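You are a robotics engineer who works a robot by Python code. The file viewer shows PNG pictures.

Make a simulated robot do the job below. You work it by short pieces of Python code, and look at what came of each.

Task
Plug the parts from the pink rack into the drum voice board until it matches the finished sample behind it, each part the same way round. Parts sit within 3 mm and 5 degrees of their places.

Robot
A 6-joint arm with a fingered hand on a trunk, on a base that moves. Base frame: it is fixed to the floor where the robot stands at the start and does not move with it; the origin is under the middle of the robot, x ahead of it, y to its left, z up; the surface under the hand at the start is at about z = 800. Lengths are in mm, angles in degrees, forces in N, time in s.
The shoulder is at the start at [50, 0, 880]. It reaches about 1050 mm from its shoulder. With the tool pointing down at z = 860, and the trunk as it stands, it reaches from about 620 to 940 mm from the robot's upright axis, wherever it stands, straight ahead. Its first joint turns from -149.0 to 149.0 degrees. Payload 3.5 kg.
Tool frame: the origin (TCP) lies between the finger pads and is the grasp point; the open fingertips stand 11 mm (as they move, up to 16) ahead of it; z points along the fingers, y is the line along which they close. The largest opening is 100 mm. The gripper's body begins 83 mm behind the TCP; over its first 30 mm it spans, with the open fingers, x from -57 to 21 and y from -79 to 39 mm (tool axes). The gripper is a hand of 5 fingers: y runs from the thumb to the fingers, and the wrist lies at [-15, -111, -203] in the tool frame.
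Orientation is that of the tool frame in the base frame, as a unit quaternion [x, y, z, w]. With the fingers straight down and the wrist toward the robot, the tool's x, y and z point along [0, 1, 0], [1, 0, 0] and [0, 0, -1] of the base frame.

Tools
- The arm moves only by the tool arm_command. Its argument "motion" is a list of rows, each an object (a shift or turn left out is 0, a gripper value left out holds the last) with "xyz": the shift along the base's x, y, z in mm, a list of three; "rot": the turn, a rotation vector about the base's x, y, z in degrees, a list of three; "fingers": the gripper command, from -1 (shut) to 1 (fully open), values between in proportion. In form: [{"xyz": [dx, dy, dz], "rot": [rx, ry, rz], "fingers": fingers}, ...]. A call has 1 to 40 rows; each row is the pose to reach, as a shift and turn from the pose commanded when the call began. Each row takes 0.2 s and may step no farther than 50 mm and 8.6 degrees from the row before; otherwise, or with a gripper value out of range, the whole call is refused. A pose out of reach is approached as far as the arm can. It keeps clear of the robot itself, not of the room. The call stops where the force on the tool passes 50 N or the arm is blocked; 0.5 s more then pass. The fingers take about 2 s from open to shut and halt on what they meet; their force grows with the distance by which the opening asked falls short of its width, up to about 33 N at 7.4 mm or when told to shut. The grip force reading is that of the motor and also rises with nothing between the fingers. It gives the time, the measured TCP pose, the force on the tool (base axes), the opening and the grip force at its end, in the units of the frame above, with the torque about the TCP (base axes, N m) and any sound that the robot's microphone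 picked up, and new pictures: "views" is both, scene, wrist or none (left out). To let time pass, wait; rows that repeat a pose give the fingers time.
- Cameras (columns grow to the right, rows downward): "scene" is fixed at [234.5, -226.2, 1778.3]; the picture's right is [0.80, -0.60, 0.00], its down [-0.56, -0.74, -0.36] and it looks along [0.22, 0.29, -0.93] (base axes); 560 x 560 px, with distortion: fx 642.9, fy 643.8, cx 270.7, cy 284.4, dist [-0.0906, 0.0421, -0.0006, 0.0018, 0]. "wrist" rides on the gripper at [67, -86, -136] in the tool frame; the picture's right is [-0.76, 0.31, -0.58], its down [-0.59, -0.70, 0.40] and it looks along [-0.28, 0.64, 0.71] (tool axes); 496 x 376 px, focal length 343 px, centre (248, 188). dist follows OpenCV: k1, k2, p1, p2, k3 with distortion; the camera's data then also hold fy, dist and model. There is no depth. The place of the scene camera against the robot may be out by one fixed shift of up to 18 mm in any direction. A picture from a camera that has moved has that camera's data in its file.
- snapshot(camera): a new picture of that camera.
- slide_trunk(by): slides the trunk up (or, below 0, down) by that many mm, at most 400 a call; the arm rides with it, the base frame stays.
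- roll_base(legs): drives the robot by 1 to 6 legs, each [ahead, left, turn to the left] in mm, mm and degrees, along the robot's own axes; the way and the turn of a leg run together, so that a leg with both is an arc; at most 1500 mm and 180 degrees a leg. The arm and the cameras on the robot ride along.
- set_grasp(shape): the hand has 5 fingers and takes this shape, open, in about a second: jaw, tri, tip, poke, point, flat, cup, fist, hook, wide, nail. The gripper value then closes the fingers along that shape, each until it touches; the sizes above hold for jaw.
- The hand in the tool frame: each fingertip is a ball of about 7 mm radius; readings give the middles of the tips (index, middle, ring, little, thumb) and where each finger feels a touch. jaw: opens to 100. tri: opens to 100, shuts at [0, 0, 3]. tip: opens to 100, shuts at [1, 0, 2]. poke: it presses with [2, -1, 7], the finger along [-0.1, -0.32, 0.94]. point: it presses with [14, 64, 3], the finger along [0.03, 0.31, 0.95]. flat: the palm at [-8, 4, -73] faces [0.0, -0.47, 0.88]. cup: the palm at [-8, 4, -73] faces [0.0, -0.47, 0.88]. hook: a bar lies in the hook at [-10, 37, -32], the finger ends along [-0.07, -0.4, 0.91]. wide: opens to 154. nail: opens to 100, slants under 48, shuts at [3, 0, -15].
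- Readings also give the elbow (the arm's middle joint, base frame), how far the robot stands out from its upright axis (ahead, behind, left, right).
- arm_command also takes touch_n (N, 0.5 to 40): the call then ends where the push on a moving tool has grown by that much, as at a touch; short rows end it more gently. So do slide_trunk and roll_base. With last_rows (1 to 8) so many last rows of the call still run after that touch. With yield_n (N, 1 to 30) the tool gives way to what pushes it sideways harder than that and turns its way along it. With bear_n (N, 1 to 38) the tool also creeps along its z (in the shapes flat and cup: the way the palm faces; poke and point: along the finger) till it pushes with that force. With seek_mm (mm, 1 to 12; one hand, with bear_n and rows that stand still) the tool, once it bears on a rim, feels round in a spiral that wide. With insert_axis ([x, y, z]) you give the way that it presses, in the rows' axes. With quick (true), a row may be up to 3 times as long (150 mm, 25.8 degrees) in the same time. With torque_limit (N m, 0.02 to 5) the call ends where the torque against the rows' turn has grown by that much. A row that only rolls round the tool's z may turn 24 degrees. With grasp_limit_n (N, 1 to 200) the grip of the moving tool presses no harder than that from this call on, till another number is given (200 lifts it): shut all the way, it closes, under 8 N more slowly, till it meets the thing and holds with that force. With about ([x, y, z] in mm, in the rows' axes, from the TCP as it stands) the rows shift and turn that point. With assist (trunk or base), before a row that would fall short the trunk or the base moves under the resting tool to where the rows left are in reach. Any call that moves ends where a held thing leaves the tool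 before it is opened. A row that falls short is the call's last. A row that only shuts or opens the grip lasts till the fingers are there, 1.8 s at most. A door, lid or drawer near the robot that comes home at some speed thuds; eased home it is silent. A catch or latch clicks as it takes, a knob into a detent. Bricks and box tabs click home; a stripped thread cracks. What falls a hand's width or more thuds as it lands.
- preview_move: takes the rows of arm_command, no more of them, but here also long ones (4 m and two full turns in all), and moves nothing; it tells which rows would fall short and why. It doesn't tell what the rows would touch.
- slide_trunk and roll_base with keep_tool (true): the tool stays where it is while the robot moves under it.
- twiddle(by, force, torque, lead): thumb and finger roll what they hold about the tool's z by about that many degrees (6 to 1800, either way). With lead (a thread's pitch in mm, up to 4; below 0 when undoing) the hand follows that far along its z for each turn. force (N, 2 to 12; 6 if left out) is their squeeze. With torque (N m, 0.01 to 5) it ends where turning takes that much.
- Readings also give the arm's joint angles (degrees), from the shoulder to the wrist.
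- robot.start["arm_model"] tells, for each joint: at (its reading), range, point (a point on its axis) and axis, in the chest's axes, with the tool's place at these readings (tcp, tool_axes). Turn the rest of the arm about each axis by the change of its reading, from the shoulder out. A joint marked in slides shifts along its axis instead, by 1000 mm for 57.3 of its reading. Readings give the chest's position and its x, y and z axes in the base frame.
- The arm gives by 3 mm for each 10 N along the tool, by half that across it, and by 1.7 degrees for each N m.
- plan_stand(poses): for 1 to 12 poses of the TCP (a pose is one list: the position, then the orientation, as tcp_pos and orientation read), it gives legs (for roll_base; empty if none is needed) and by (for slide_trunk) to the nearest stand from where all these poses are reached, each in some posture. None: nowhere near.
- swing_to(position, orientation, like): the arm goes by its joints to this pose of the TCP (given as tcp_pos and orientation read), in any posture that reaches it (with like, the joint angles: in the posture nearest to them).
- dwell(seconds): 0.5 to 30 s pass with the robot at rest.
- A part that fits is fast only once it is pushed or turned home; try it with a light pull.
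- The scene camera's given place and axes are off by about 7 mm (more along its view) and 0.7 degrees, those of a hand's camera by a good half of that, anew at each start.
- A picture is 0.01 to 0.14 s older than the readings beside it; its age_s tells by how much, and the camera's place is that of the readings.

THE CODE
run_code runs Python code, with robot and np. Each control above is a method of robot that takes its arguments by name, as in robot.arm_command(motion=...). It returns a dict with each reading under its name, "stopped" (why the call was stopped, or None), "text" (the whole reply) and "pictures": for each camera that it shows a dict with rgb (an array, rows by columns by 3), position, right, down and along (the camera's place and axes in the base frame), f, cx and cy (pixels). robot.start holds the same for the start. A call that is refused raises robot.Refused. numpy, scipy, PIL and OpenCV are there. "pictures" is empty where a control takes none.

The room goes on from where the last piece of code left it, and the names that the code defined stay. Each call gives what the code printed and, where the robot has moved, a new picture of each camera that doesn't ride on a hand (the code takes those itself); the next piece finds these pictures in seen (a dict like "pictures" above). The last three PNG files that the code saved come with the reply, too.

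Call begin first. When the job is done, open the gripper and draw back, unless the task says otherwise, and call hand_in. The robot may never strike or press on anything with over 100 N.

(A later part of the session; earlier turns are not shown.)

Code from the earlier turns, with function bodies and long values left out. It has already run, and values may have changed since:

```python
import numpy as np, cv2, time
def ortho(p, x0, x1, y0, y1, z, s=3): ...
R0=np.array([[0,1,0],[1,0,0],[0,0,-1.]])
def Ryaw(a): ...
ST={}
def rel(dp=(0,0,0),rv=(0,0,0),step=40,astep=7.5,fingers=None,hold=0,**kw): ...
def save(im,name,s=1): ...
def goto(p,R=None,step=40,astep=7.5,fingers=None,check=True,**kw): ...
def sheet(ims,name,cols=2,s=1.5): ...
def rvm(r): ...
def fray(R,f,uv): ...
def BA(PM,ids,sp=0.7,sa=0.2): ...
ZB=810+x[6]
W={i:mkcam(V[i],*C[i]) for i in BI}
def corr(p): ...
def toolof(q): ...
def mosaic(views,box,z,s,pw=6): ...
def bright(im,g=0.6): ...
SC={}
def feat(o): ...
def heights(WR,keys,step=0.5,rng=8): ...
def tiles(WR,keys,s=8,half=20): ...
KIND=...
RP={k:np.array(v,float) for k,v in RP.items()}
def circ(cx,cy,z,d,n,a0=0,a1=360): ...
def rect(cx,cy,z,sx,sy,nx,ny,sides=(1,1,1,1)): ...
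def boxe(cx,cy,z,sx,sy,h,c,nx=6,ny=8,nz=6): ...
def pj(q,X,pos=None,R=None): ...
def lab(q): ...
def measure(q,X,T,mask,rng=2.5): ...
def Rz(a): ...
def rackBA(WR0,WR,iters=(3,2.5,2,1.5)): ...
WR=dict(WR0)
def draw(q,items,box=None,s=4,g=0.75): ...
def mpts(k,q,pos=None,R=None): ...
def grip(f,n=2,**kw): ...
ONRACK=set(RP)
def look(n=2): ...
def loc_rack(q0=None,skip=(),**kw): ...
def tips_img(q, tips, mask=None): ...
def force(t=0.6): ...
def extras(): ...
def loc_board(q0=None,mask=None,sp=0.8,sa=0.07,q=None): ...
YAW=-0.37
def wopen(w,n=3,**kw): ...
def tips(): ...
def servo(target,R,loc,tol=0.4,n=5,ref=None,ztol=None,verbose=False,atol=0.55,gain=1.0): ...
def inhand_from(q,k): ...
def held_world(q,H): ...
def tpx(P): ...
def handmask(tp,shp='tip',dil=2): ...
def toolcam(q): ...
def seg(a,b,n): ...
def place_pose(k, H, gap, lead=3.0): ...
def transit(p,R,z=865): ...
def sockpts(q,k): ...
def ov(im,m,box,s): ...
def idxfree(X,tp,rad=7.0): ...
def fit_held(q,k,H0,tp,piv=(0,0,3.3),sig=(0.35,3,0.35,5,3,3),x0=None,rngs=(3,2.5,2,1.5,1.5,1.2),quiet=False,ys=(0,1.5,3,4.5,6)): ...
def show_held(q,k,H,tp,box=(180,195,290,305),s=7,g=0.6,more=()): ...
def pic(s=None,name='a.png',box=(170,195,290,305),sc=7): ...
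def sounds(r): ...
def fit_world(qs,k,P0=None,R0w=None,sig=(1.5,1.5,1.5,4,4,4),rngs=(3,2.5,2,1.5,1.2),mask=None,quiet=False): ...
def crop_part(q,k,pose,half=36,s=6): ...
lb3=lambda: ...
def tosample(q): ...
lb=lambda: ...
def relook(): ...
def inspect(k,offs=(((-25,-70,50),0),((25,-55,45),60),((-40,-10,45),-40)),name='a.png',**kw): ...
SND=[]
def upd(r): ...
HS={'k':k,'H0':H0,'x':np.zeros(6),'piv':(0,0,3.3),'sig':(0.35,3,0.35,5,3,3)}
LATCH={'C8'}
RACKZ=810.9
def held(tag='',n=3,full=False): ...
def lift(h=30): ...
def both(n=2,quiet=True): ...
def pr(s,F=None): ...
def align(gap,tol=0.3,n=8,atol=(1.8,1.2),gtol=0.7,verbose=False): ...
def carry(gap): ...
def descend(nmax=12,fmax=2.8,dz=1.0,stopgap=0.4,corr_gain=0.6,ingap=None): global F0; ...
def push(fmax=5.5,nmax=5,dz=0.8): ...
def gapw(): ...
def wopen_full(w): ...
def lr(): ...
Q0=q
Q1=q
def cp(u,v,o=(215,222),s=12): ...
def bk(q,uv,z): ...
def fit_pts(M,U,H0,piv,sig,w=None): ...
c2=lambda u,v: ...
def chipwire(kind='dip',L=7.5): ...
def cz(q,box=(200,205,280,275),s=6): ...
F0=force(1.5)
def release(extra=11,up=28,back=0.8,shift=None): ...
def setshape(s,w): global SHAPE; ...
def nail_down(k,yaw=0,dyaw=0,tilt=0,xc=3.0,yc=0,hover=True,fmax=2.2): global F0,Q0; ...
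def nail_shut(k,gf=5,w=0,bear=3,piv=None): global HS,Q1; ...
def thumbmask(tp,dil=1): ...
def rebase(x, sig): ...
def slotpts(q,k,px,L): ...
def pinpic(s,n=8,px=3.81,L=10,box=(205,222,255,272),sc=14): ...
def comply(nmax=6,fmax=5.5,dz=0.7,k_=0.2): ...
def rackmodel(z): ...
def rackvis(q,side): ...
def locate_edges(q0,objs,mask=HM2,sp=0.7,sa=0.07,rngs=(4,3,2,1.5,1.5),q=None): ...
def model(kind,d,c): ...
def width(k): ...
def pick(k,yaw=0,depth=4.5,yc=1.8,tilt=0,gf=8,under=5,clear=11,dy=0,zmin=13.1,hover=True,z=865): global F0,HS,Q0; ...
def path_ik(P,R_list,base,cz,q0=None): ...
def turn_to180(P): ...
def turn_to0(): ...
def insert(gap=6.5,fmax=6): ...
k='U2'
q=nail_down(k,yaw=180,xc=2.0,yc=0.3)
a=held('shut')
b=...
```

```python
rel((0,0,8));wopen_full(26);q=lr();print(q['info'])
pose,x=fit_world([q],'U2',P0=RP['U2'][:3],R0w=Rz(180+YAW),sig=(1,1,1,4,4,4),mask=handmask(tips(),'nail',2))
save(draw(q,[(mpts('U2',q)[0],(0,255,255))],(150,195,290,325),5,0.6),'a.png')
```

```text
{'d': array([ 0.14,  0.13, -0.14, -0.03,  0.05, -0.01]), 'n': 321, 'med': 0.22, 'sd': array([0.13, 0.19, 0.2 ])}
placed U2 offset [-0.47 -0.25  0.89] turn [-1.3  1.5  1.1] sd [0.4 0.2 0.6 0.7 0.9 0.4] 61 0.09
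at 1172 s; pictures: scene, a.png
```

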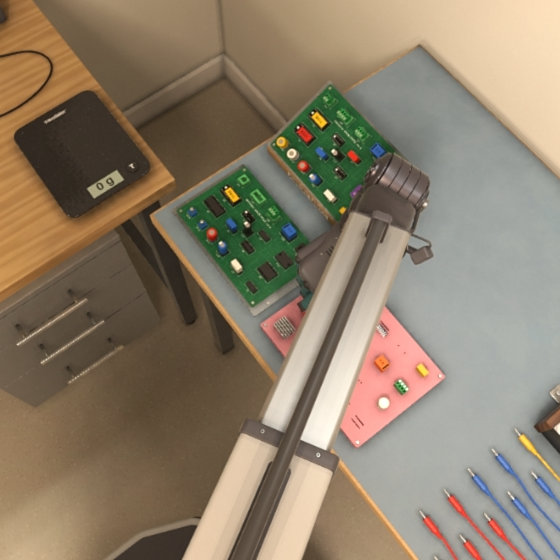

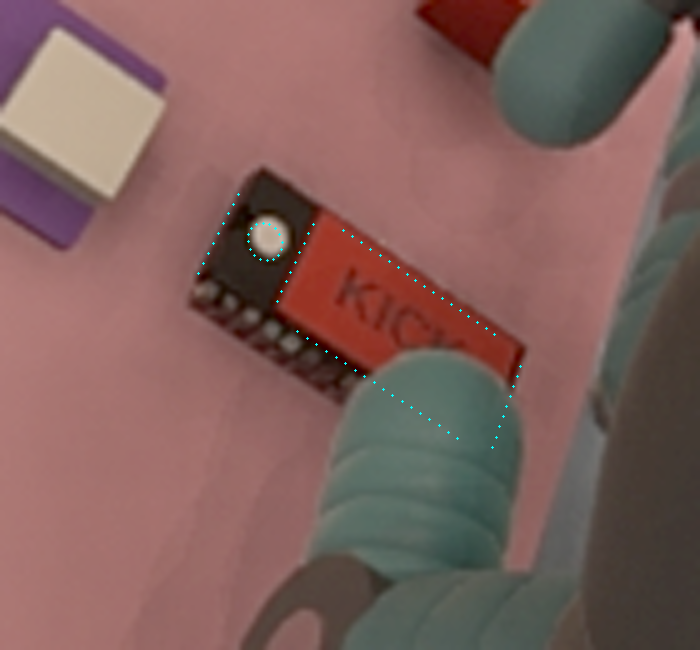

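```python
ONRACK.add('U2')
pose,x=fit_world([q],'U2',P0=RP['U2'][:3],R0w=Rz(180+YAW),sig=(1,1,0.1,0.2,0.2,2),mask=handmask(tips(),'nail',2));RP['U2']=np.r_[pose[0],180+YAW+x[5]]
def nail_down(k,yaw=0,lean=12,tilt=0,xc=2.0,yc=0,fmax=2.2,dxy=(0,0)):
    global F0,Q0
    Rg=Rz(yaw+YAW)@rvm([0,-tilt,0])@R0@rvm([0,lean,0]);NP=np.array([xc,yc,-6.5]);c=RP[k][:2]+dxy
    goto(np.r_[c,RACKZ+18]-Rg@NP,Rg,step=15)
    q=servo(np.r_[c,RACKZ+12],Rg,lr,ref=NP,tol=0.8,ztol=1.5,n=3)
    F0=force(1.5)
    q=servo(np.r_[c,RACKZ+3],Rg,lr,ref=NP,tol=0.45,n=4,atol=0.8)
    for i in range(9):
        tw,Rt=toolof(q);e=c-(tw+Rt@NP)[:2]
        rel(np.r_[0.6*e,-1]);F=force(0.8)-F0;tch=ST['r'].get('touch');q=lr();tw,Rt=toolof(q)
        if F[2]>fmax: break
    print('down',tw+Rt@NP-np.r_[c,RACKZ],F,tch);Q0=q;return q
def touch_part():
    t=ST['r'].get('touch');P,R=HS.get('H',HS['H0'])
    return t and [None if a is None else (R.T@(np.array(a)-P)).round(1) for a in t]
q=nail_down('U2',yaw=180,xc=1.5,yc=0.8)
nail_shut('U2');HS['piv']=(0,0.5,-8.3);HS['sig']=(0.6,2,0.5,5,8,3);a=held('shut');print(touch_part())
save(a,'a.png')
```

```text
placed U2 offset [-1.    0.1   0.02] turn [-0.   0.1  0.8] sd [0.1 0.1 0.1 0.2 0.2 0.3] 61 0.18
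down [-0.49 -0.03  0.85] [-0.2 -1.5  2.7] [[-4.2, 18.3, -5.7], None, None, None, None]
8.6 5.1 [  4.1  10.7 -15.5   3.  -13.7 -14.8] [[1.0, 8.1, -8.3], None, None, None, [0.6, -7.5, -8.2]] [1.4 0.4 4.1]
H0 [ 2.23  0.76 -9.48]
held U2 x [ 0.41  0.28  0.44 -1.52  1.86 -0.93] sd [0.15 0.24 0.36 0.91 0.67 0.45] n 61 med 0.16 score 50.8
[array([ 6.8, -1.4, -0.7]), None, None, None, array([-9.3, -2.1, -1.9])]
at 1184 s; pictures: scene, a.png
```

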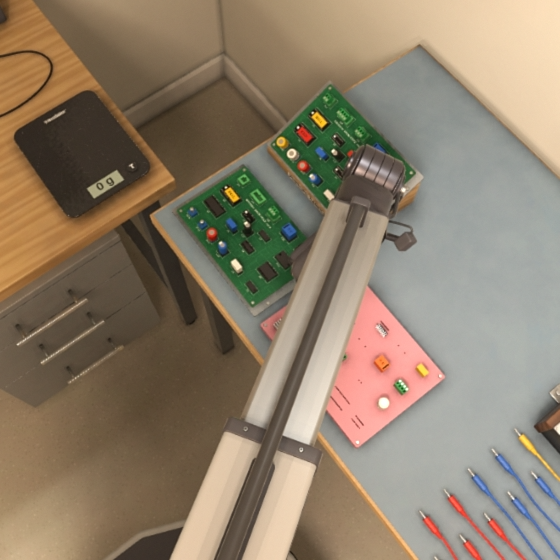

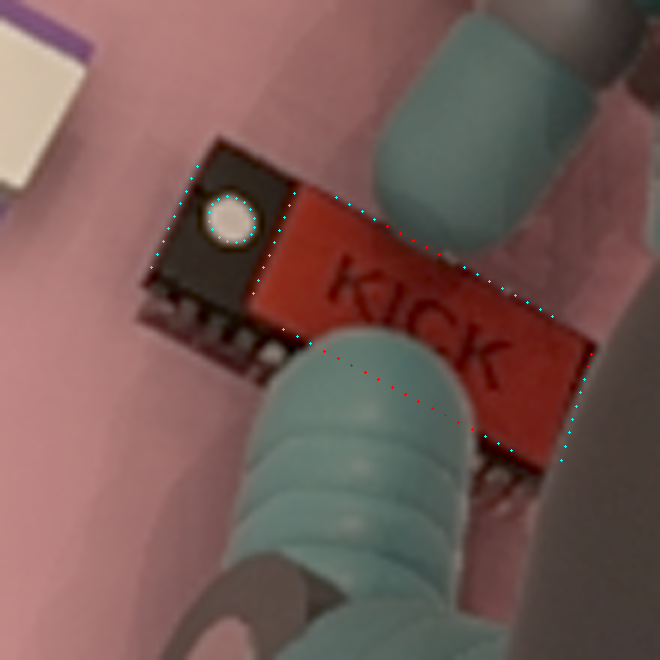

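```python
for i in range(4):
    rel((0,0,-0.8));F=force(0.8)-F0;q=lr();HS['H']=inhand_from(q,'U2');print(toolof(q)[0]-toolof(Q1)[0],F.round(1),ST['r']['gripper_force'],touch_part(),tips().ravel())
    if F[2]>9: break
```

```text
[0.01 0.29 0.02] [ 0.3 -1.9  5.4] 4.9 [array([ 7.3, -1.6, -0. ]), None, None, None, array([-9.3, -3. , -2. ])] [  4.1  10.7 -15.5   3.  -13.7 -14.8]
[-0.12  0.22 -0.13] [2.6 0.  6.4] 5.3 [array([ 7.2, -0.5, -0.7]), None, None, None, array([-8.4, -2.2, -1.4])] [  4.1  10.7 -15.5   3.  -13.7 -14.8]
[ 0.21  0.38 -0.24] [ 3.8 -2.7  8.7] 5.3 [array([ 6.9, -2.2, -0.1]), None, None, None, array([-9.3, -2.1, -2.1])] [  4.1  10.7 -15.5   3.  -13.6 -14.7]
[ 0.22  0.31 -0.15] [ 2.7 -1.4  9.3] 4.7 [array([ 7.4, -1.5,  0.1]), None, None, None, array([-10.1,  -1.8,  -2. ])] [  4.1  10.7 -15.5   3.  -13.6 -14.7]
at 1191 s; pictures: scene
```

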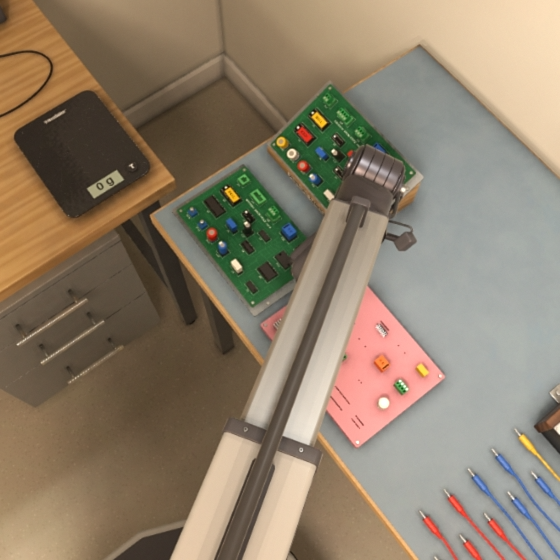

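```python
rel((0,0,3));wopen_full(26);rel((0,0,14),step=5)
q=lr();pose,x=fit_world([q],'U2',P0=RP['U2'][:3],R0w=Rz(RP['U2'][3]),sig=(1,1,0.1,0.2,0.2,2),mask=handmask(tips(),'nail',2))
Rg=Ryaw(180+YAW);NP=np.array([2,0,-6.5]);spot=np.array([548,-35.])
goto(np.r_[spot,RACKZ+14]-Rg@NP,Rg,step=15)
for w in(26,18,12,6):
    wopen(w,5);upd(robot.dwell(seconds=1));q=servo(np.r_[spot,RACKZ+2.5],Rg,lr,ref=NP,tol=1,n=2,atol=0.8);F0=force(1);print('opening',w,round(gapw(),1))
    for i in range(7):
        rel((0,0,-0.9));F=force(0.6)-F0;tch=ST['r'].get('touch');q=lr()
        if tch: print('   z',round(toolof(q)[0][2]-RACKZ,2),'F',F.round(1),tch[0],tch[4],tips().ravel())
        if F[2]>6: break
    rel((0,0,7))
```

```text
placed U2 offset [-0.02 -0.35 -0.02] turn [-0.1  0.  -0.2] sd [0.1 0.  0.1 0.2 0.2 0.3] 57 0.14
opening 26 27.0
   z -5.4 F [-1.9 -0.5  4.1] [6.2, 20.6, -5.8] None [  2.9  20.9 -14.    2.7 -21.  -14.7]
   z -5.7 F [-1.2  0.4  6.7] [5.7, 18.3, -5.8] None [  2.9  20.9 -14.    2.7 -21.  -14.7]
opening 18 17.9
   z -5.85 F [-0.7 -0.3  1.7] [7.2, 14.5, -6.0] None [  2.8  15.9 -13.8   2.8 -16.  -15.3]
   z -5.84 F [-0.9 -2.1  3.3] [6.2, 15.1, -6.5] None [  2.8  15.9 -13.8   2.8 -16.  -15.3]
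   z -6.22 F [ 0.8 -1.3  4.8] [6.3, 15.0, -6.3] None [  3.1  16.8 -15.1   2.8 -16.  -15.3]
   z -6.26 F [-0.2 -2.   5.9] [6.1, 14.7, -6.4] None [  3.1  16.8 -15.1   2.8 -16.  -15.3]
   z -5.97 F [ 0.2 -1.3  7.4] [6.0, 15.0, -6.3] None [  2.7  15.8 -14.6   2.8 -16.  -15.3]
opening 12 13.7
   z -6.91 F [ 0.2 -0.2  1.5] [7.9, 11.8, -6.5] None [  3.1  13.9 -15.1   1.6 -13.6 -14.6]
   z -6.72 F [ 0.8 -1.6  3.6] [7.9, 11.9, -7.1] None [  3.1  13.9 -15.1   1.6 -13.6 -14.6]
   z -6.29 F [-0.1 -2.2  6.5] [7.1, 12.3, -6.3] None [  2.9  13.  -14.4   1.6 -13.6 -14.6]
opening 6 7.0
   z -7.02 F [-0.3 -0.4  1.2] [6.3, 9.1, -6.9] None [  4.2  11.  -14.6   3.3 -10.8 -16.1]
   z -7.02 F [-0.1 -1.1  0.8] [7.9, 9.5, -7.1] None [  4.2  11.  -14.6   3.3 -10.8 -16.1]
   z -7.03 F [0.  0.1 3.2] [7.0, 8.8, -7.9] None [  4.3  10.7 -15.    3.3 -10.8 -16.1]
   z -7.12 F [-0.5 -1.   7.7] [6.7, 8.5, -7.4] [1.8, -11.5, -7.5] [  4.   11.4 -15.    2.2 -10.7 -15.3]
at 1257 s; pictures: scene
```

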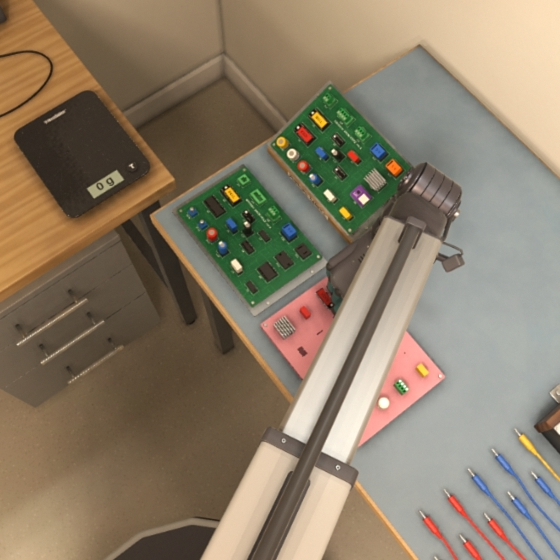

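```python
RP['U2'][:3]=pose[0]
rel((0,0,10));wopen(10,4);wopen_full(15.5);print(gapw())
q=nail_down('U2',yaw=180,lean=0,xc=1.5,yc=1.6,fmax=3);a=draw(q,[(mpts('U2',q)[0],(0,255,255))],(180,195,290,305),6,0.6)
HS={'k':'U2','H0':inhand_from(q,'U2')};print(touch_part(),HS['H0'][0])
save(a,'a.png')
```

```text
16.91455967663133
down [ 0.09 -0.04  0.13] [1.8 1.9 6.1] [[5.5, 14.2, -6.5], None, None, None, None]
[array([12.2,  3.5, -3.5]), None, None, None, None] [  1.45   1.7  -10.4 ]
at 1279 s; pictures: scene, a.png
```

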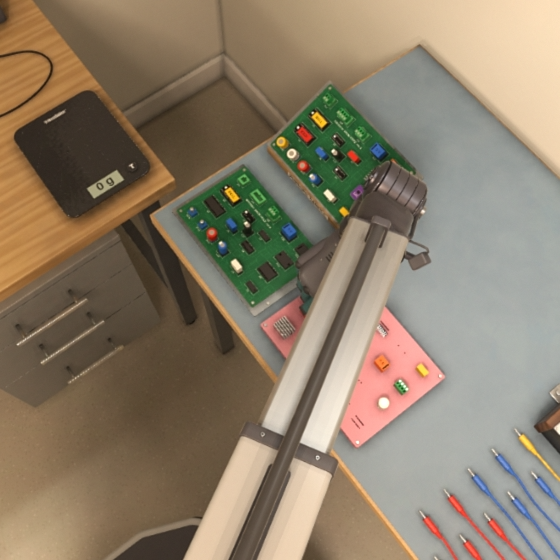

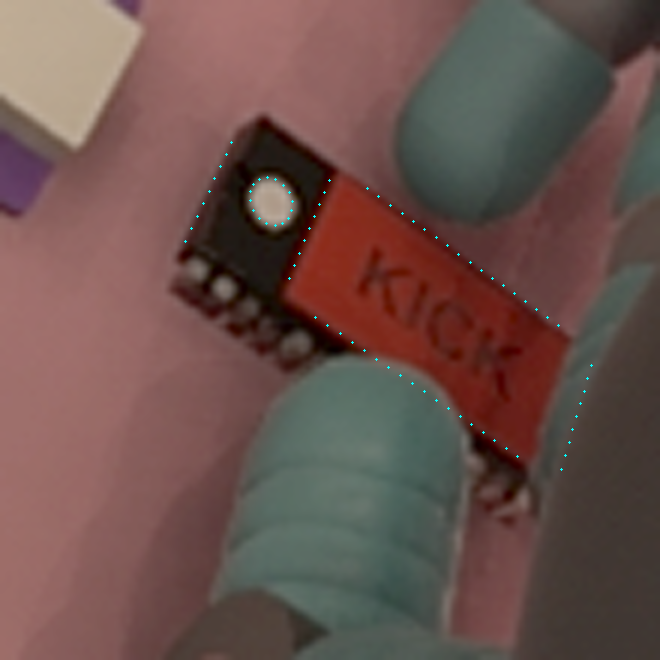

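```python
nail_shut('U2',bear=4);HS['piv']=(0,0.5,-8.3);HS['sig']=(0.6,2,0.5,5,8,3);a=held('shut');print(touch_part())
rel((0,0,1.2));print(force()-F0);held();print(touch_part(),tips().ravel())
```

```text
10.4 4.8 [  4.3  11.7 -16.4   2.7 -13.2 -15.2] [[3.4, 8.9, -11.5], None, None, None, [-0.1, -7.1, -8.9]] [2.3 1.9 4.7]
H0 [  1.27   1.97 -10.81]
held U2 x [ 0.42  0.13  0.14 -1.46  3.42 -2.31] sd [0.19 0.28 0.4  0.82 0.43 0.35] n 60 med 0.14 score 48.6
[array([8. , 2.8, 0.2]), None, None, None, array([-9.2, -1.3, -0.6])]
[4.  0.5 2.7]
held U2 x [ 0.59 -0.11  0.4  -1.99  3.89 -2.06] sd [0.19 0.28 0.4  0.86 0.42 0.35] n 59 med 0.17 score 47.8
[array([6.8, 0.4, 0.1]), None, None, None, array([-8.9, -1.5, -1.2])] [  4.3  11.7 -16.4   2.7 -13.2 -15.2]
at 1285 s; pictures: scene
```

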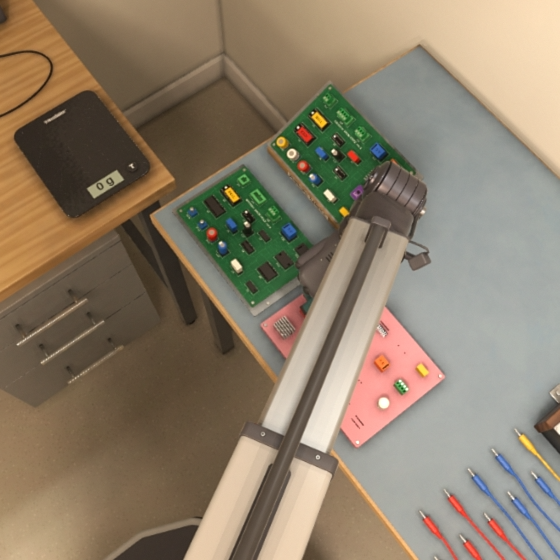

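```python
rel((0.8,0,0.5));print(force()-F0);held();print(touch_part())
r=rel((0,0,6.5),step=8)
for i in range(3):
    b=held();print(touch_part(),ST['r']['gripper_force']);upd(robot.dwell(seconds=1.5))
save(b,'a.png')
```

```text
[2.  0.1 0.9]
held U2 x [ 0.88 -0.05  0.43 -1.28  3.67 -2.29] sd [0.19 0.28 0.4  0.92 0.43 0.35] n 55 med 0.14 score 44.9
[array([ 7.7, -1.9, -1.7]), None, None, None, array([-8.8, -1.1, -2.5])]
held U2 x [ 0.7  -0.89  0.79 -5.99 -3.45 -1.49] sd [0.19 0.28 0.4  1.09 0.66 0.41] n 57 med 0.22 score 43.5
[array([ 8. , -3.9, -2. ]), None, None, None, array([-7.9, -2.1, -1.5])] 4.6
held U2 x [ 0.69 -0.9   0.78 -5.87 -3.66 -1.38] sd [0.19 0.27 0.39 1.06 0.64 0.41] n 58 med 0.21 score 44.7
[array([ 7.3, -3.1, -2.3]), None, None, None, array([-7.8, -2.1, -2. ])] 5.4
held U2 x [ 0.97 -0.62  0.94 -3.97 -4.73 -0.45] sd [0.19 0.29 0.41 1.06 0.71 0.45] n 56 med 0.18 score 41.5
[array([ 8.1, -2.6, -1.6]), None, None, None, array([-8.3, -2.1, -1. ])] 4.7
at 1293 s; pictures: scene, a.png
```

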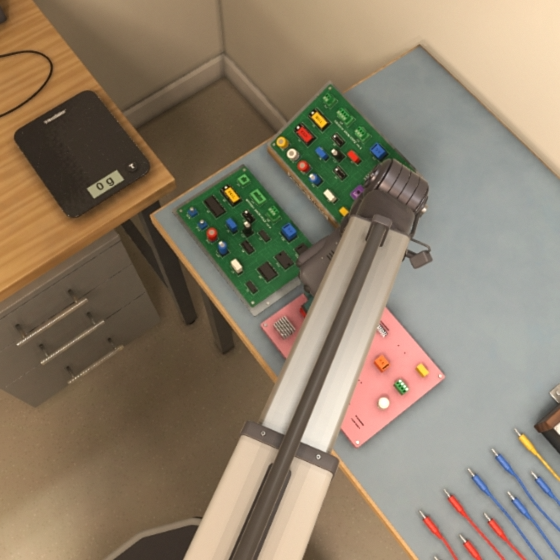

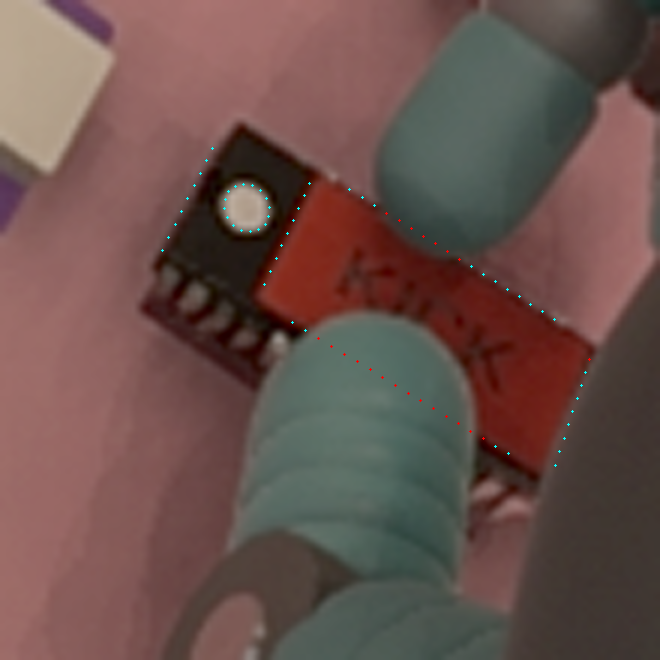

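```python
ONRACK.discard('U2');HS['sig']=(0.8,2,0.7,6,10,4)
rel((0,0,12),step=4);held();print(touch_part())
def chk():
    if not ST['r'].get('touch') or ST['r']['stopped']: raise RuntimeError('lost or stopped: %s'%ST['r']['stopped'])
goto([515,-5,838],None,step=8);chk()
goto([510,-50,838],Ryaw(120),step=15,astep=5);chk();held()
goto([505,-50,838],Ryaw(60),step=15,astep=5);chk();held()
goto([505,-30,845],Ryaw(0),step=15,astep=5);chk();b=held();print(touch_part());save(b,'a.png')
```

```text
held U2 x [ 0.74 -0.11  1.66 -4.74 -4.58 -0.02] sd [0.24 0.37 0.53 1.19 0.77 0.47] n 54 med 0.21 score 40.5
[array([ 7.4, -1.8, -0.8]), None, None, None, array([-9.4, -1.3,  0.2])]
held U2 x [ 0.33 -0.08  1.63 -4.67 -5.01 -4.62] sd [0.25 0.36 0.53 1.1  0.69 0.42] n 56 med 0.21 score 43.8
held U2 x [  0.57  -0.99   0.43  -2.34 -12.03   0.84] sd [0.21 0.42 0.62 1.19 1.   0.61] n 50 med 0.09 score 45.5
held U2 x [  0.6   -1.24   0.3   -2.12 -13.24   1.22] sd [0.26 0.43 0.63 1.07 1.94 1.15] n 41 med 0.09 score 36.7
[array([ 8.7, -3.1, -3. ]), None, None, None, array([-8.6, -3. , -3.9])]
at 1305 s; pictures: scene, a.png
```

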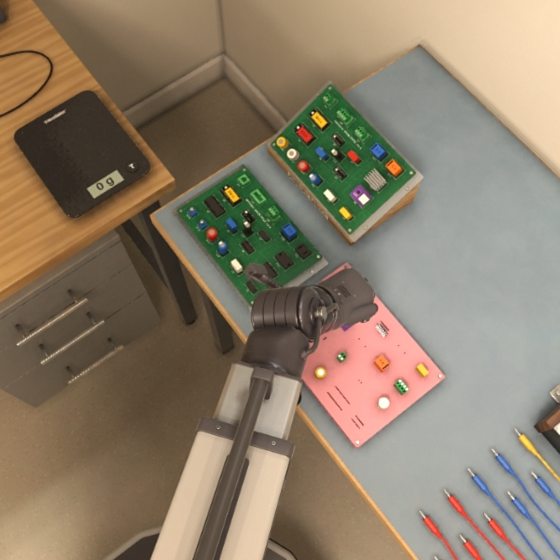

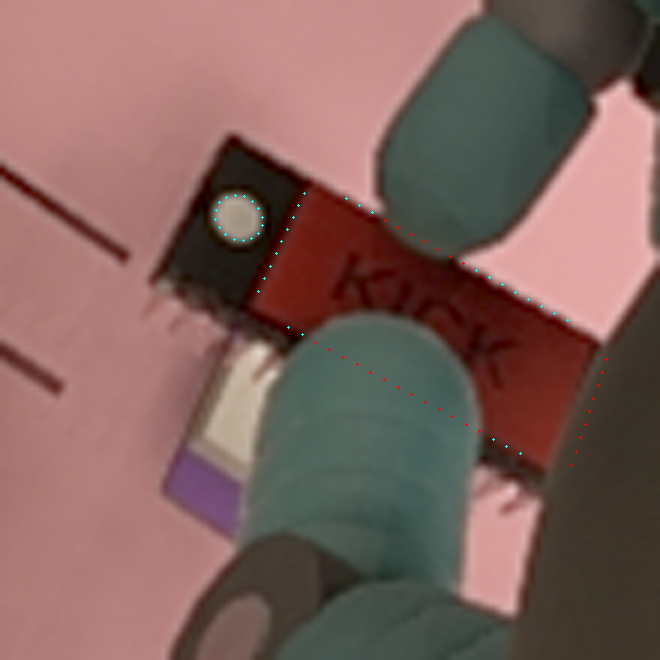

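```python
_model5=model
def model(kind,d,c):
    if kind=='big':
        zz=0 if c[1]<12 else -3.7
        E=rect(0,0,0,13.0,d[1],6,14,(0,0,0,c[1]>-20))+rect(0,0,zz,13.0,d[1],6,8,(0,0,1,0))+rect(0,0,-3.7,13.0,d[1],6,8,(0,0,0,c[1]<-35))+[circ(0,d[4],0.1,d[3],16)]+rect(0,d[7],0.1,12.55,d[6],6,12,(1,1,1,0))
        if c[0]<-40: E.append(seg((6.45,10.5,0),(6.45,17.8,0),3))
        return np.vstack([e[0] for e in E]),np.vstack([e[1] for e in E])
    return _model5(kind,d,c)
HS['sig']=(0.7,2,0.5,5,12,3);held()
k='U2';T_,Rt_,ref=place_pose(k,HS['H'],18,4.3)
transit(T_-Rt_@ref,Rt_,z=858);chk()
s=align(11,tol=0.8,n=2,atol=(2.5,1.5),gtol=1.5,verbose=True);F0=force(1)
s=align(6.5,tol=0.35,n=6,atol=(3,1.3),verbose=True);print(force()-F0,touch_part(),s['q']['info']);pic(box=(165,185,295,325),sc=6)
```

```text
held U2 x [  0.7   -1.34   0.16  -1.82 -12.9    1.05] sd [0.17 0.31 0.47 0.9  0.93 0.58] n 54 med 0.11 score 49.7
e [-1.4 -0. ] gap 16.6 ang [-2.2  0.1 -0.5] x [  0.6  -1.2   0.2  -2.1 -15.2   1.6] 
e [ 0.6 -0.2] gap 11.0 ang [-2.4  1.2 -0.7] x [  0.6  -1.2   0.2  -0.9 -15.3   1.9] 
e [-0.5  0.2] gap 11.7 ang [-0.5  0.4 -0.3] x [  0.6  -1.2   0.3  -1.1 -15.5   2.1] 
e [-0.5  0.2] gap 11.7 ang [-0.5  0.8 -0.4] x [  0.6  -1.3   0.3  -0.7 -15.6   2.2] 
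e [-1.   0.2] gap 5.9 ang [ 0.   1.4 -0.4] x [  0.6  -1.3   0.3   0.  -15.    2.3] 
e [-0.2 -0.2] gap 6.4 ang [ 0.2  1.6 -0.4] x [  0.6  -1.4   0.3   0.3 -15.    2.4] 
[-1.   1.5 -0.7] [array([ 8.1, -2.7, -1.7]), None, None, None, array([-7. , -2.6, -4.5])] {'d': array([ 0.66,  0.7 , -0.38,  0.01,  0.07, -0.03]), 'n': 37, 'med': 0.12}
at 1316 s; pictures: scene, a.png
```

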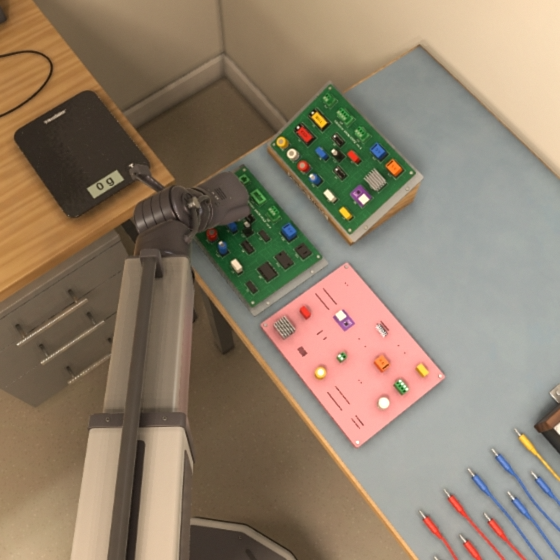

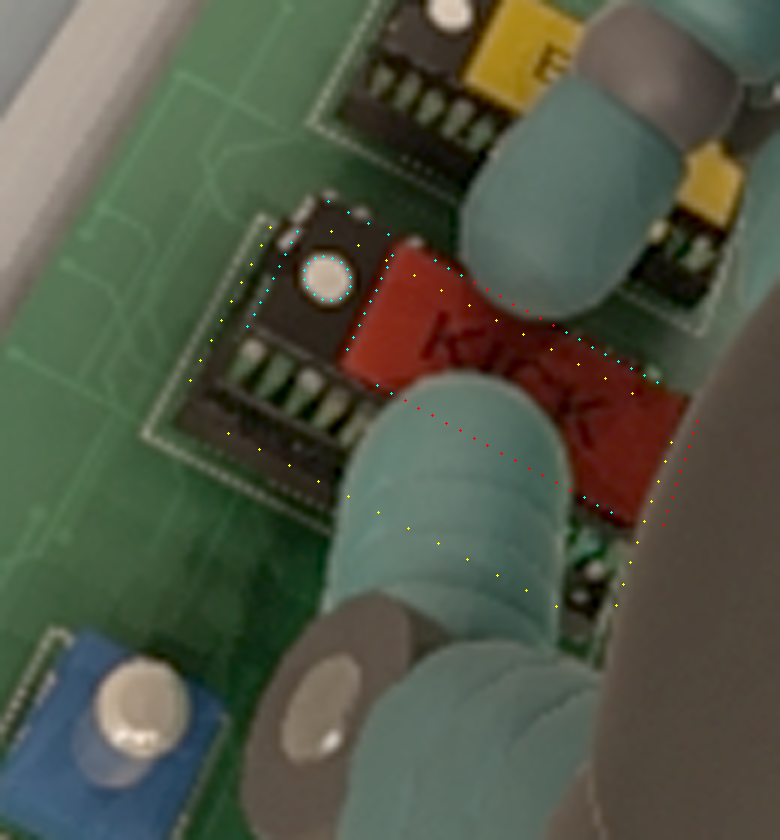

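```python
n0=len(SND);s=descend(nmax=9,fmax=2.5,ingap=3.5,corr_gain=0.7)
if len(SND)==n0 and s['gap']<2.5: comply(6,5.5)
pic(box=(175,195,295,305),sc=5);print(touch_part())
```

```text
e [-0.  -0.1] gap 5.1 ang [0.  2.  0.1] x [  0.7  -1.4   0.3   0.7 -15.1   1.9] F [-0.5  0.4  0.7]
e [ 0.  -0.1] gap 5.1 ang [-0.   2.   0.1] x [  0.7  -1.4   0.3   0.7 -15.1   1.9] F [-1.3 -0.6  0.9]
e [ 0.2 -0.1] gap 4.5 ang [-0.7  3.5 -0.2] x [  0.6  -1.1   0.3   2.1 -15.8   2.5] F [-1.4 -0.3  4. ]
[array([ 7.6, -2.6, -1. ]), None, None, None, array([-7.5, -3. , -3.9])]
at 1323 s; pictures: scene, a.png
```

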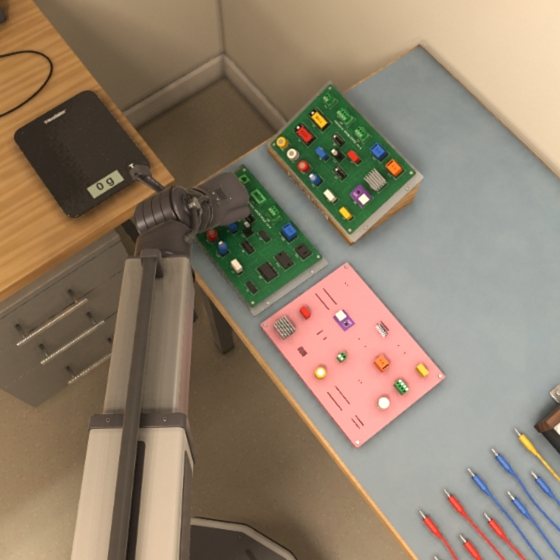

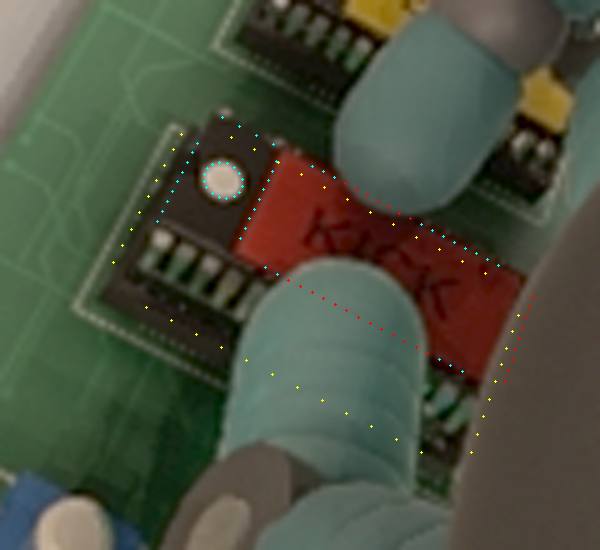

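```python
rel((0,0,0.8));s=both(8);pr(s,force()-F0)
q=s['q'];o=bright(ortho(q,SC['U2'][0]-14,SC['U2'][0]+4,SC['U2'][1]-22,SC['U2'][1]+22,ZB+5,24),0.42).copy()
for a in range(-13,4): cv2.line(o,(0,(4-a)*24),(12 if a%5 else 30,(4-a)*24),(0,255,255),1)
for a in range(-21,22): cv2.line(o,((22-a)*24,0),((22-a)*24,12 if a%5 else 30),(0,255,255),1)
o2=bright(mosaic(W.values(),(SC['U2'][0]-14,SC['U2'][0]+4,SC['U2'][1]-22,SC['U2'][1]+22),ZB+5,24),0.42)
sheet([o,o2],'a.png',cols=1,s=1)
```

```text
e [0.2 0.1] gap 5.2 ang [-0.4  2.6 -0.9] x [  0.7  -1.3   0.3   1.2 -15.5   3. ] F [-0.5  0.1  1.3]
at 1324 s; pictures: scene, a.png
```

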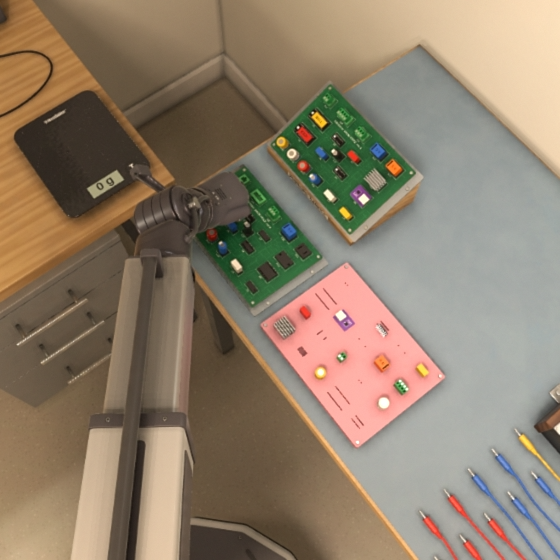

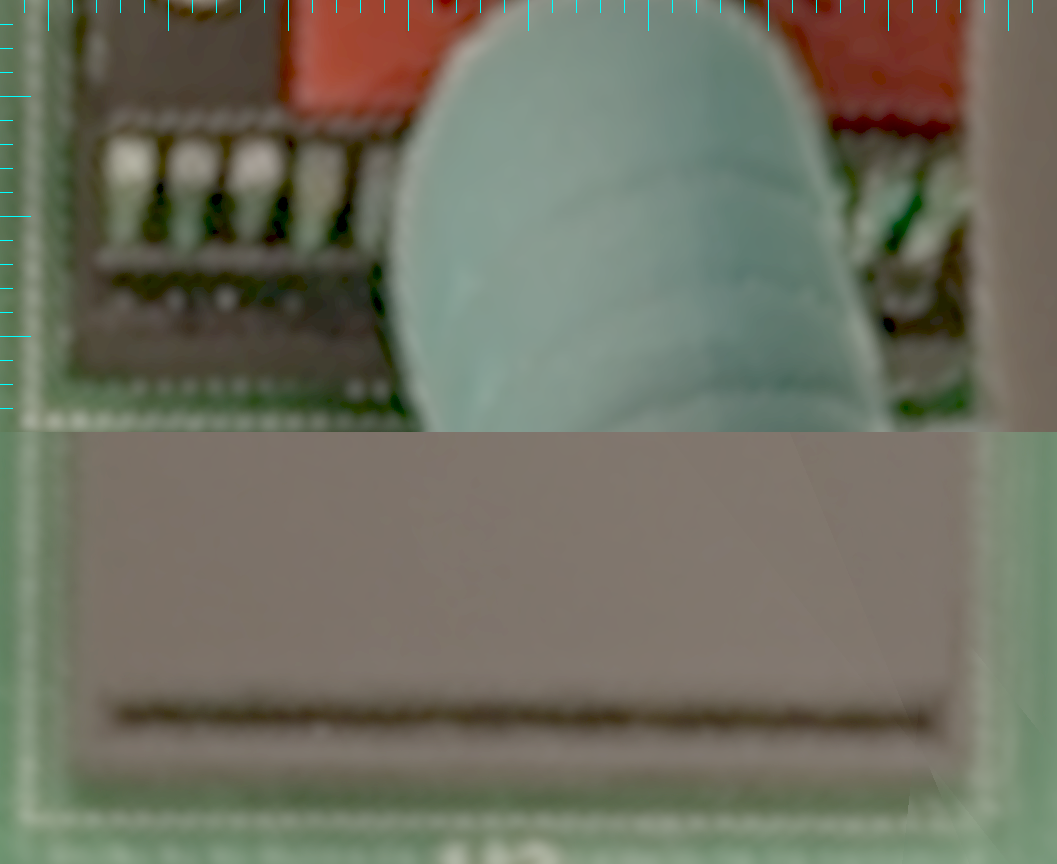

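```python
x=HS['x']+np.array([-0.5,0.7,1.15,0,0,0]);rebase(x,(0.5,1.5,0.3,3,6,2.5))
s=both();pr(s)
rel((0,0,1.2));s=align(5.3,tol=0.3,n=6,atol=(3.5,1.3),gtol=0.6,verbose=True)
n0=len(SND);s=descend(nmax=9,fmax=2.5,ingap=3.0,corr_gain=0.7,dz=0.9)
if len(SND)==n0 and s['gap']<2.5: comply(6,5.5)
pic(box=(175,195,295,305),sc=5);print(touch_part())
```

```text
e [ 1. -0.] gap 4.0 ang [-0.5  2.  -0.9] x [ 0.1  2.1 -0.  -0.6 -0.1 -0.1] 
e [1.  0.1] gap 4.5 ang [-0.9  2.  -1.2] x [ 0.1  2.1 -0.  -0.6 -0.6  0.1] 
e [ 0.3 -0.4] gap 5.2 ang [-0.2  2.  -0.8] x [ 0.1  2.  -0.  -0.5  0.1 -0.2] 
e [0.1 1.2] gap 5.5 ang [4.9 2.1 2.1] x [ 0.4  2.1  0.2  0.2  5.2 -3. ] 
e [-1.   0.2] gap 5.5 ang [ 1.1 -0.5  0.4] x [ 0.5  2.1  0.2 -0.5  5.3 -3.6] 
e [ 0.1 -0.2] gap 4.7 ang [ 1.3 -0.4 -0. ] x [ 0.4  2.1  0.1 -0.7  5.4 -3.2] 
e [-0.1  0.3] gap 4.5 ang [ 2.8 -0.1  0.5] x [ 0.6  2.   0.1 -0.3  6.9 -3.6] F [ 0.4  0.4 -0.7]
e [0.7 0. ] gap 3.6 ang [5.  0.3 0.3] x [ 0.5  2.1  0.1  0.   9.1 -3.2] F [0.3 0.9 1. ]
e [0.8 0.2] gap 3.3 ang [5.5 0.4 0.3] x [ 0.5  2.2  0.1  0.1  9.5 -3.2] F [-0.3 -0.1  2.5]
e [0.2 0.4] gap 2.9 ang [5.2 0.1 1.1] x [ 0.5  2.2  0.   0.   9.3 -4.1] F [0.  1.2 3. ]
[array([ 6.7, -1.7, -0.5]), None, None, None, array([-8.7, -2.2, -0.9])]
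at 1339 s; pictures: scene, a.png
```

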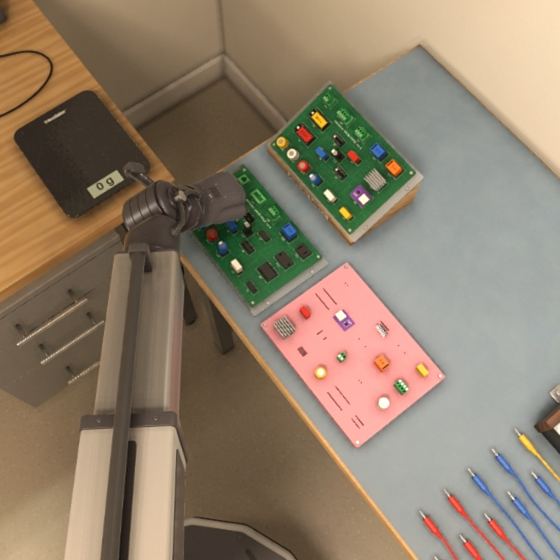

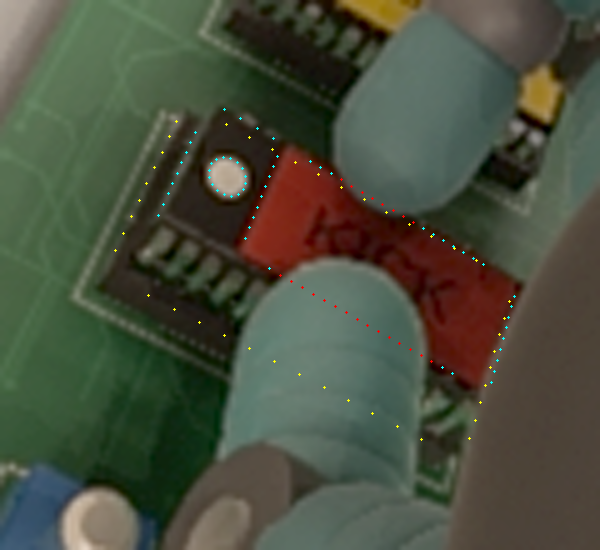

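```python
def slotview(k,xr=(-14,4),yr=22,s_=24,g=0.42):
    q=HS['s']['q'];o=bright(ortho(q,SC[k][0]+xr[0],SC[k][0]+xr[1],SC[k][1]-yr,SC[k][1]+yr,ZB+5,s_),g).copy()
    for a in range(xr[0]+1,xr[1]): cv2.line(o,(0,(xr[1]-a)*s_),(12 if a%5 else 30,(xr[1]-a)*s_),(0,255,255),1)
    for a in range(-yr+1,yr): cv2.line(o,((yr-a)*s_,0),((yr-a)*s_,12 if a%5 else 30),(0,255,255),1)
    return o
s=both(10);pr(s,force()-F0);save(slotview('U2',(-14,16)),'a.png')
```

```text
e [0.2 0.4] gap 2.8 ang [5.2 0.3 1.3] x [ 0.5  2.2  0.   0.3  9.3 -4.1] F [-0.3  0.   3.4]
at 1340 s; pictures: scene, a.png
```

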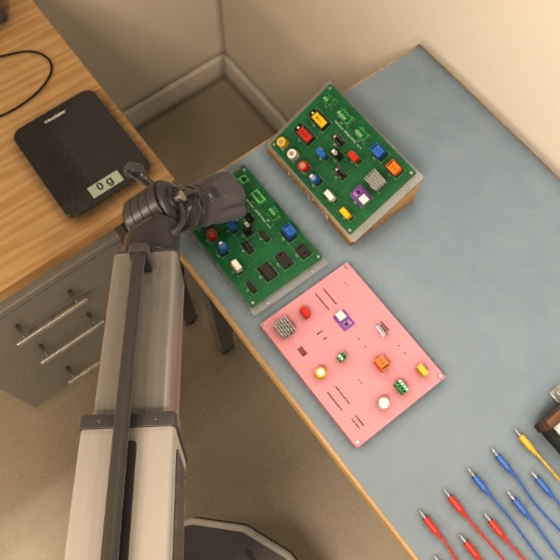

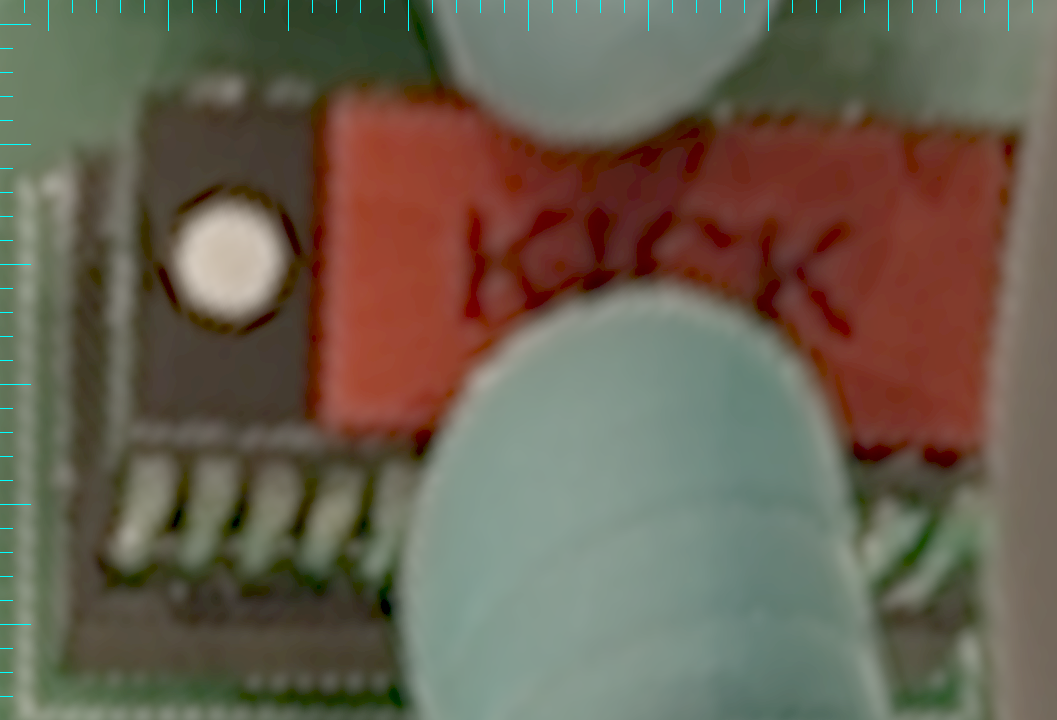

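```python
for d in[(0,-0.7,0.2),(-0.3,-0.5,0),(-0.4,0,-0.3)]:
    rel(d);F=force(1)-F0;s=both();pr(s,F);s['F']=F
    if s['rv'][0]<3 or F[2]<1.2: break
```

```text
e [-0.2  0.2] gap 1.6 ang [0.6 0.3 1.3] x [ 0.6  2.1  0.1  0.3  4.7 -4.2] F [2.2 4.  1.4]
at 1342 s; pictures: scene
```

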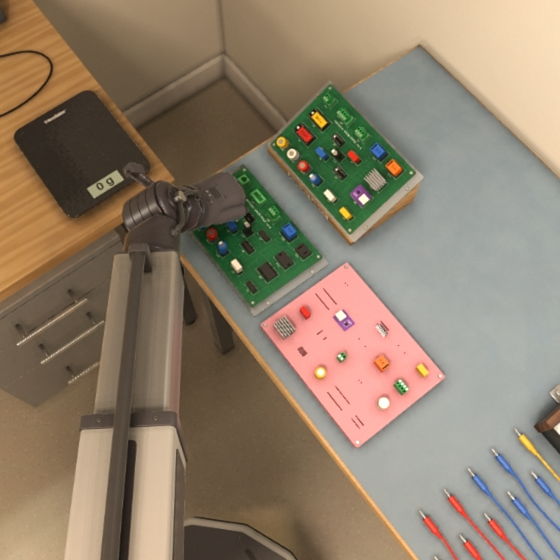

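```python
ok=comply(6,5.5,0.7,0.15);print(ok,touch_part())
```

```text
e [-0.2  0.2] gap 1.6 ang [0.6 0.2 1.2] x [ 0.6  2.1  0.1  0.2  4.6 -4.2] F [1.9 2.5 1.1]
e [-0.1  0.6] gap 0.7 ang [3.2 0.4 1.7] x [ 0.6  1.9  0.1  0.5  7.3 -4.6] F [-0.6  0.3  0.6]
***  1345.8 heard: snap
e [0.  0.2] gap -0.0 ang [1.6 2.3 0.5] x [ 0.4  2.2  0.2  2.1  5.7 -3. ] F [-2.   1.8  2.1]
True [array([ 7.3, -3.2, -0.3]), None, None, None, array([-8.4, -1.4, -1.4])]
at 1347 s; pictures: scene
```

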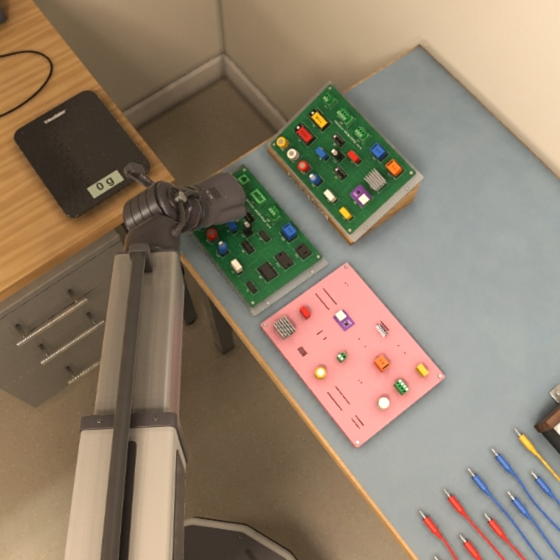

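```python
release(extra=7,shift=0,back=1.0,up=32)
setshape('tip',20)
pose,x,T=inspect('U2',offs=(((-5,-40,52),0),((20,-35,52),50)),name='b.png')
def gridview(qs,c,z,half=(14,18),s_=20,g=0.6):
    o=bright(mosaic(qs,(c[0]-half[0],c[0]+half[0],c[1]-half[1],c[1]+half[1]),z,s_),g).copy()
    for a in range(-half[0]+1,half[0]): cv2.line(o,(0,(half[0]-a)*s_),(10 if a%5 else 25,(half[0]-a)*s_),(0,255,255),1)
    for a in range(-half[1]+1,half[1]): cv2.line(o,((half[1]-a)*s_,0),((half[1]-a)*s_,10 if a%5 else 25),(0,255,255),1)
    return o
sheet([gridview([WR[i] for i in(3,4,20,25,26)],RP['M5'],z) for z in(812.6,815.8)],'a.png',s=1)
```

```text
open 24.2 shift 0 None [-1.   0.6  0. ]
placed U2 offset [ 0.1   0.12 -0.58] turn [-0.   0.4 -0.1] sd [0.1 0.  0.2 0.7 0.5 0.4] 155 0.09
at 1359 s; pictures: scene, b.png, a.png
```

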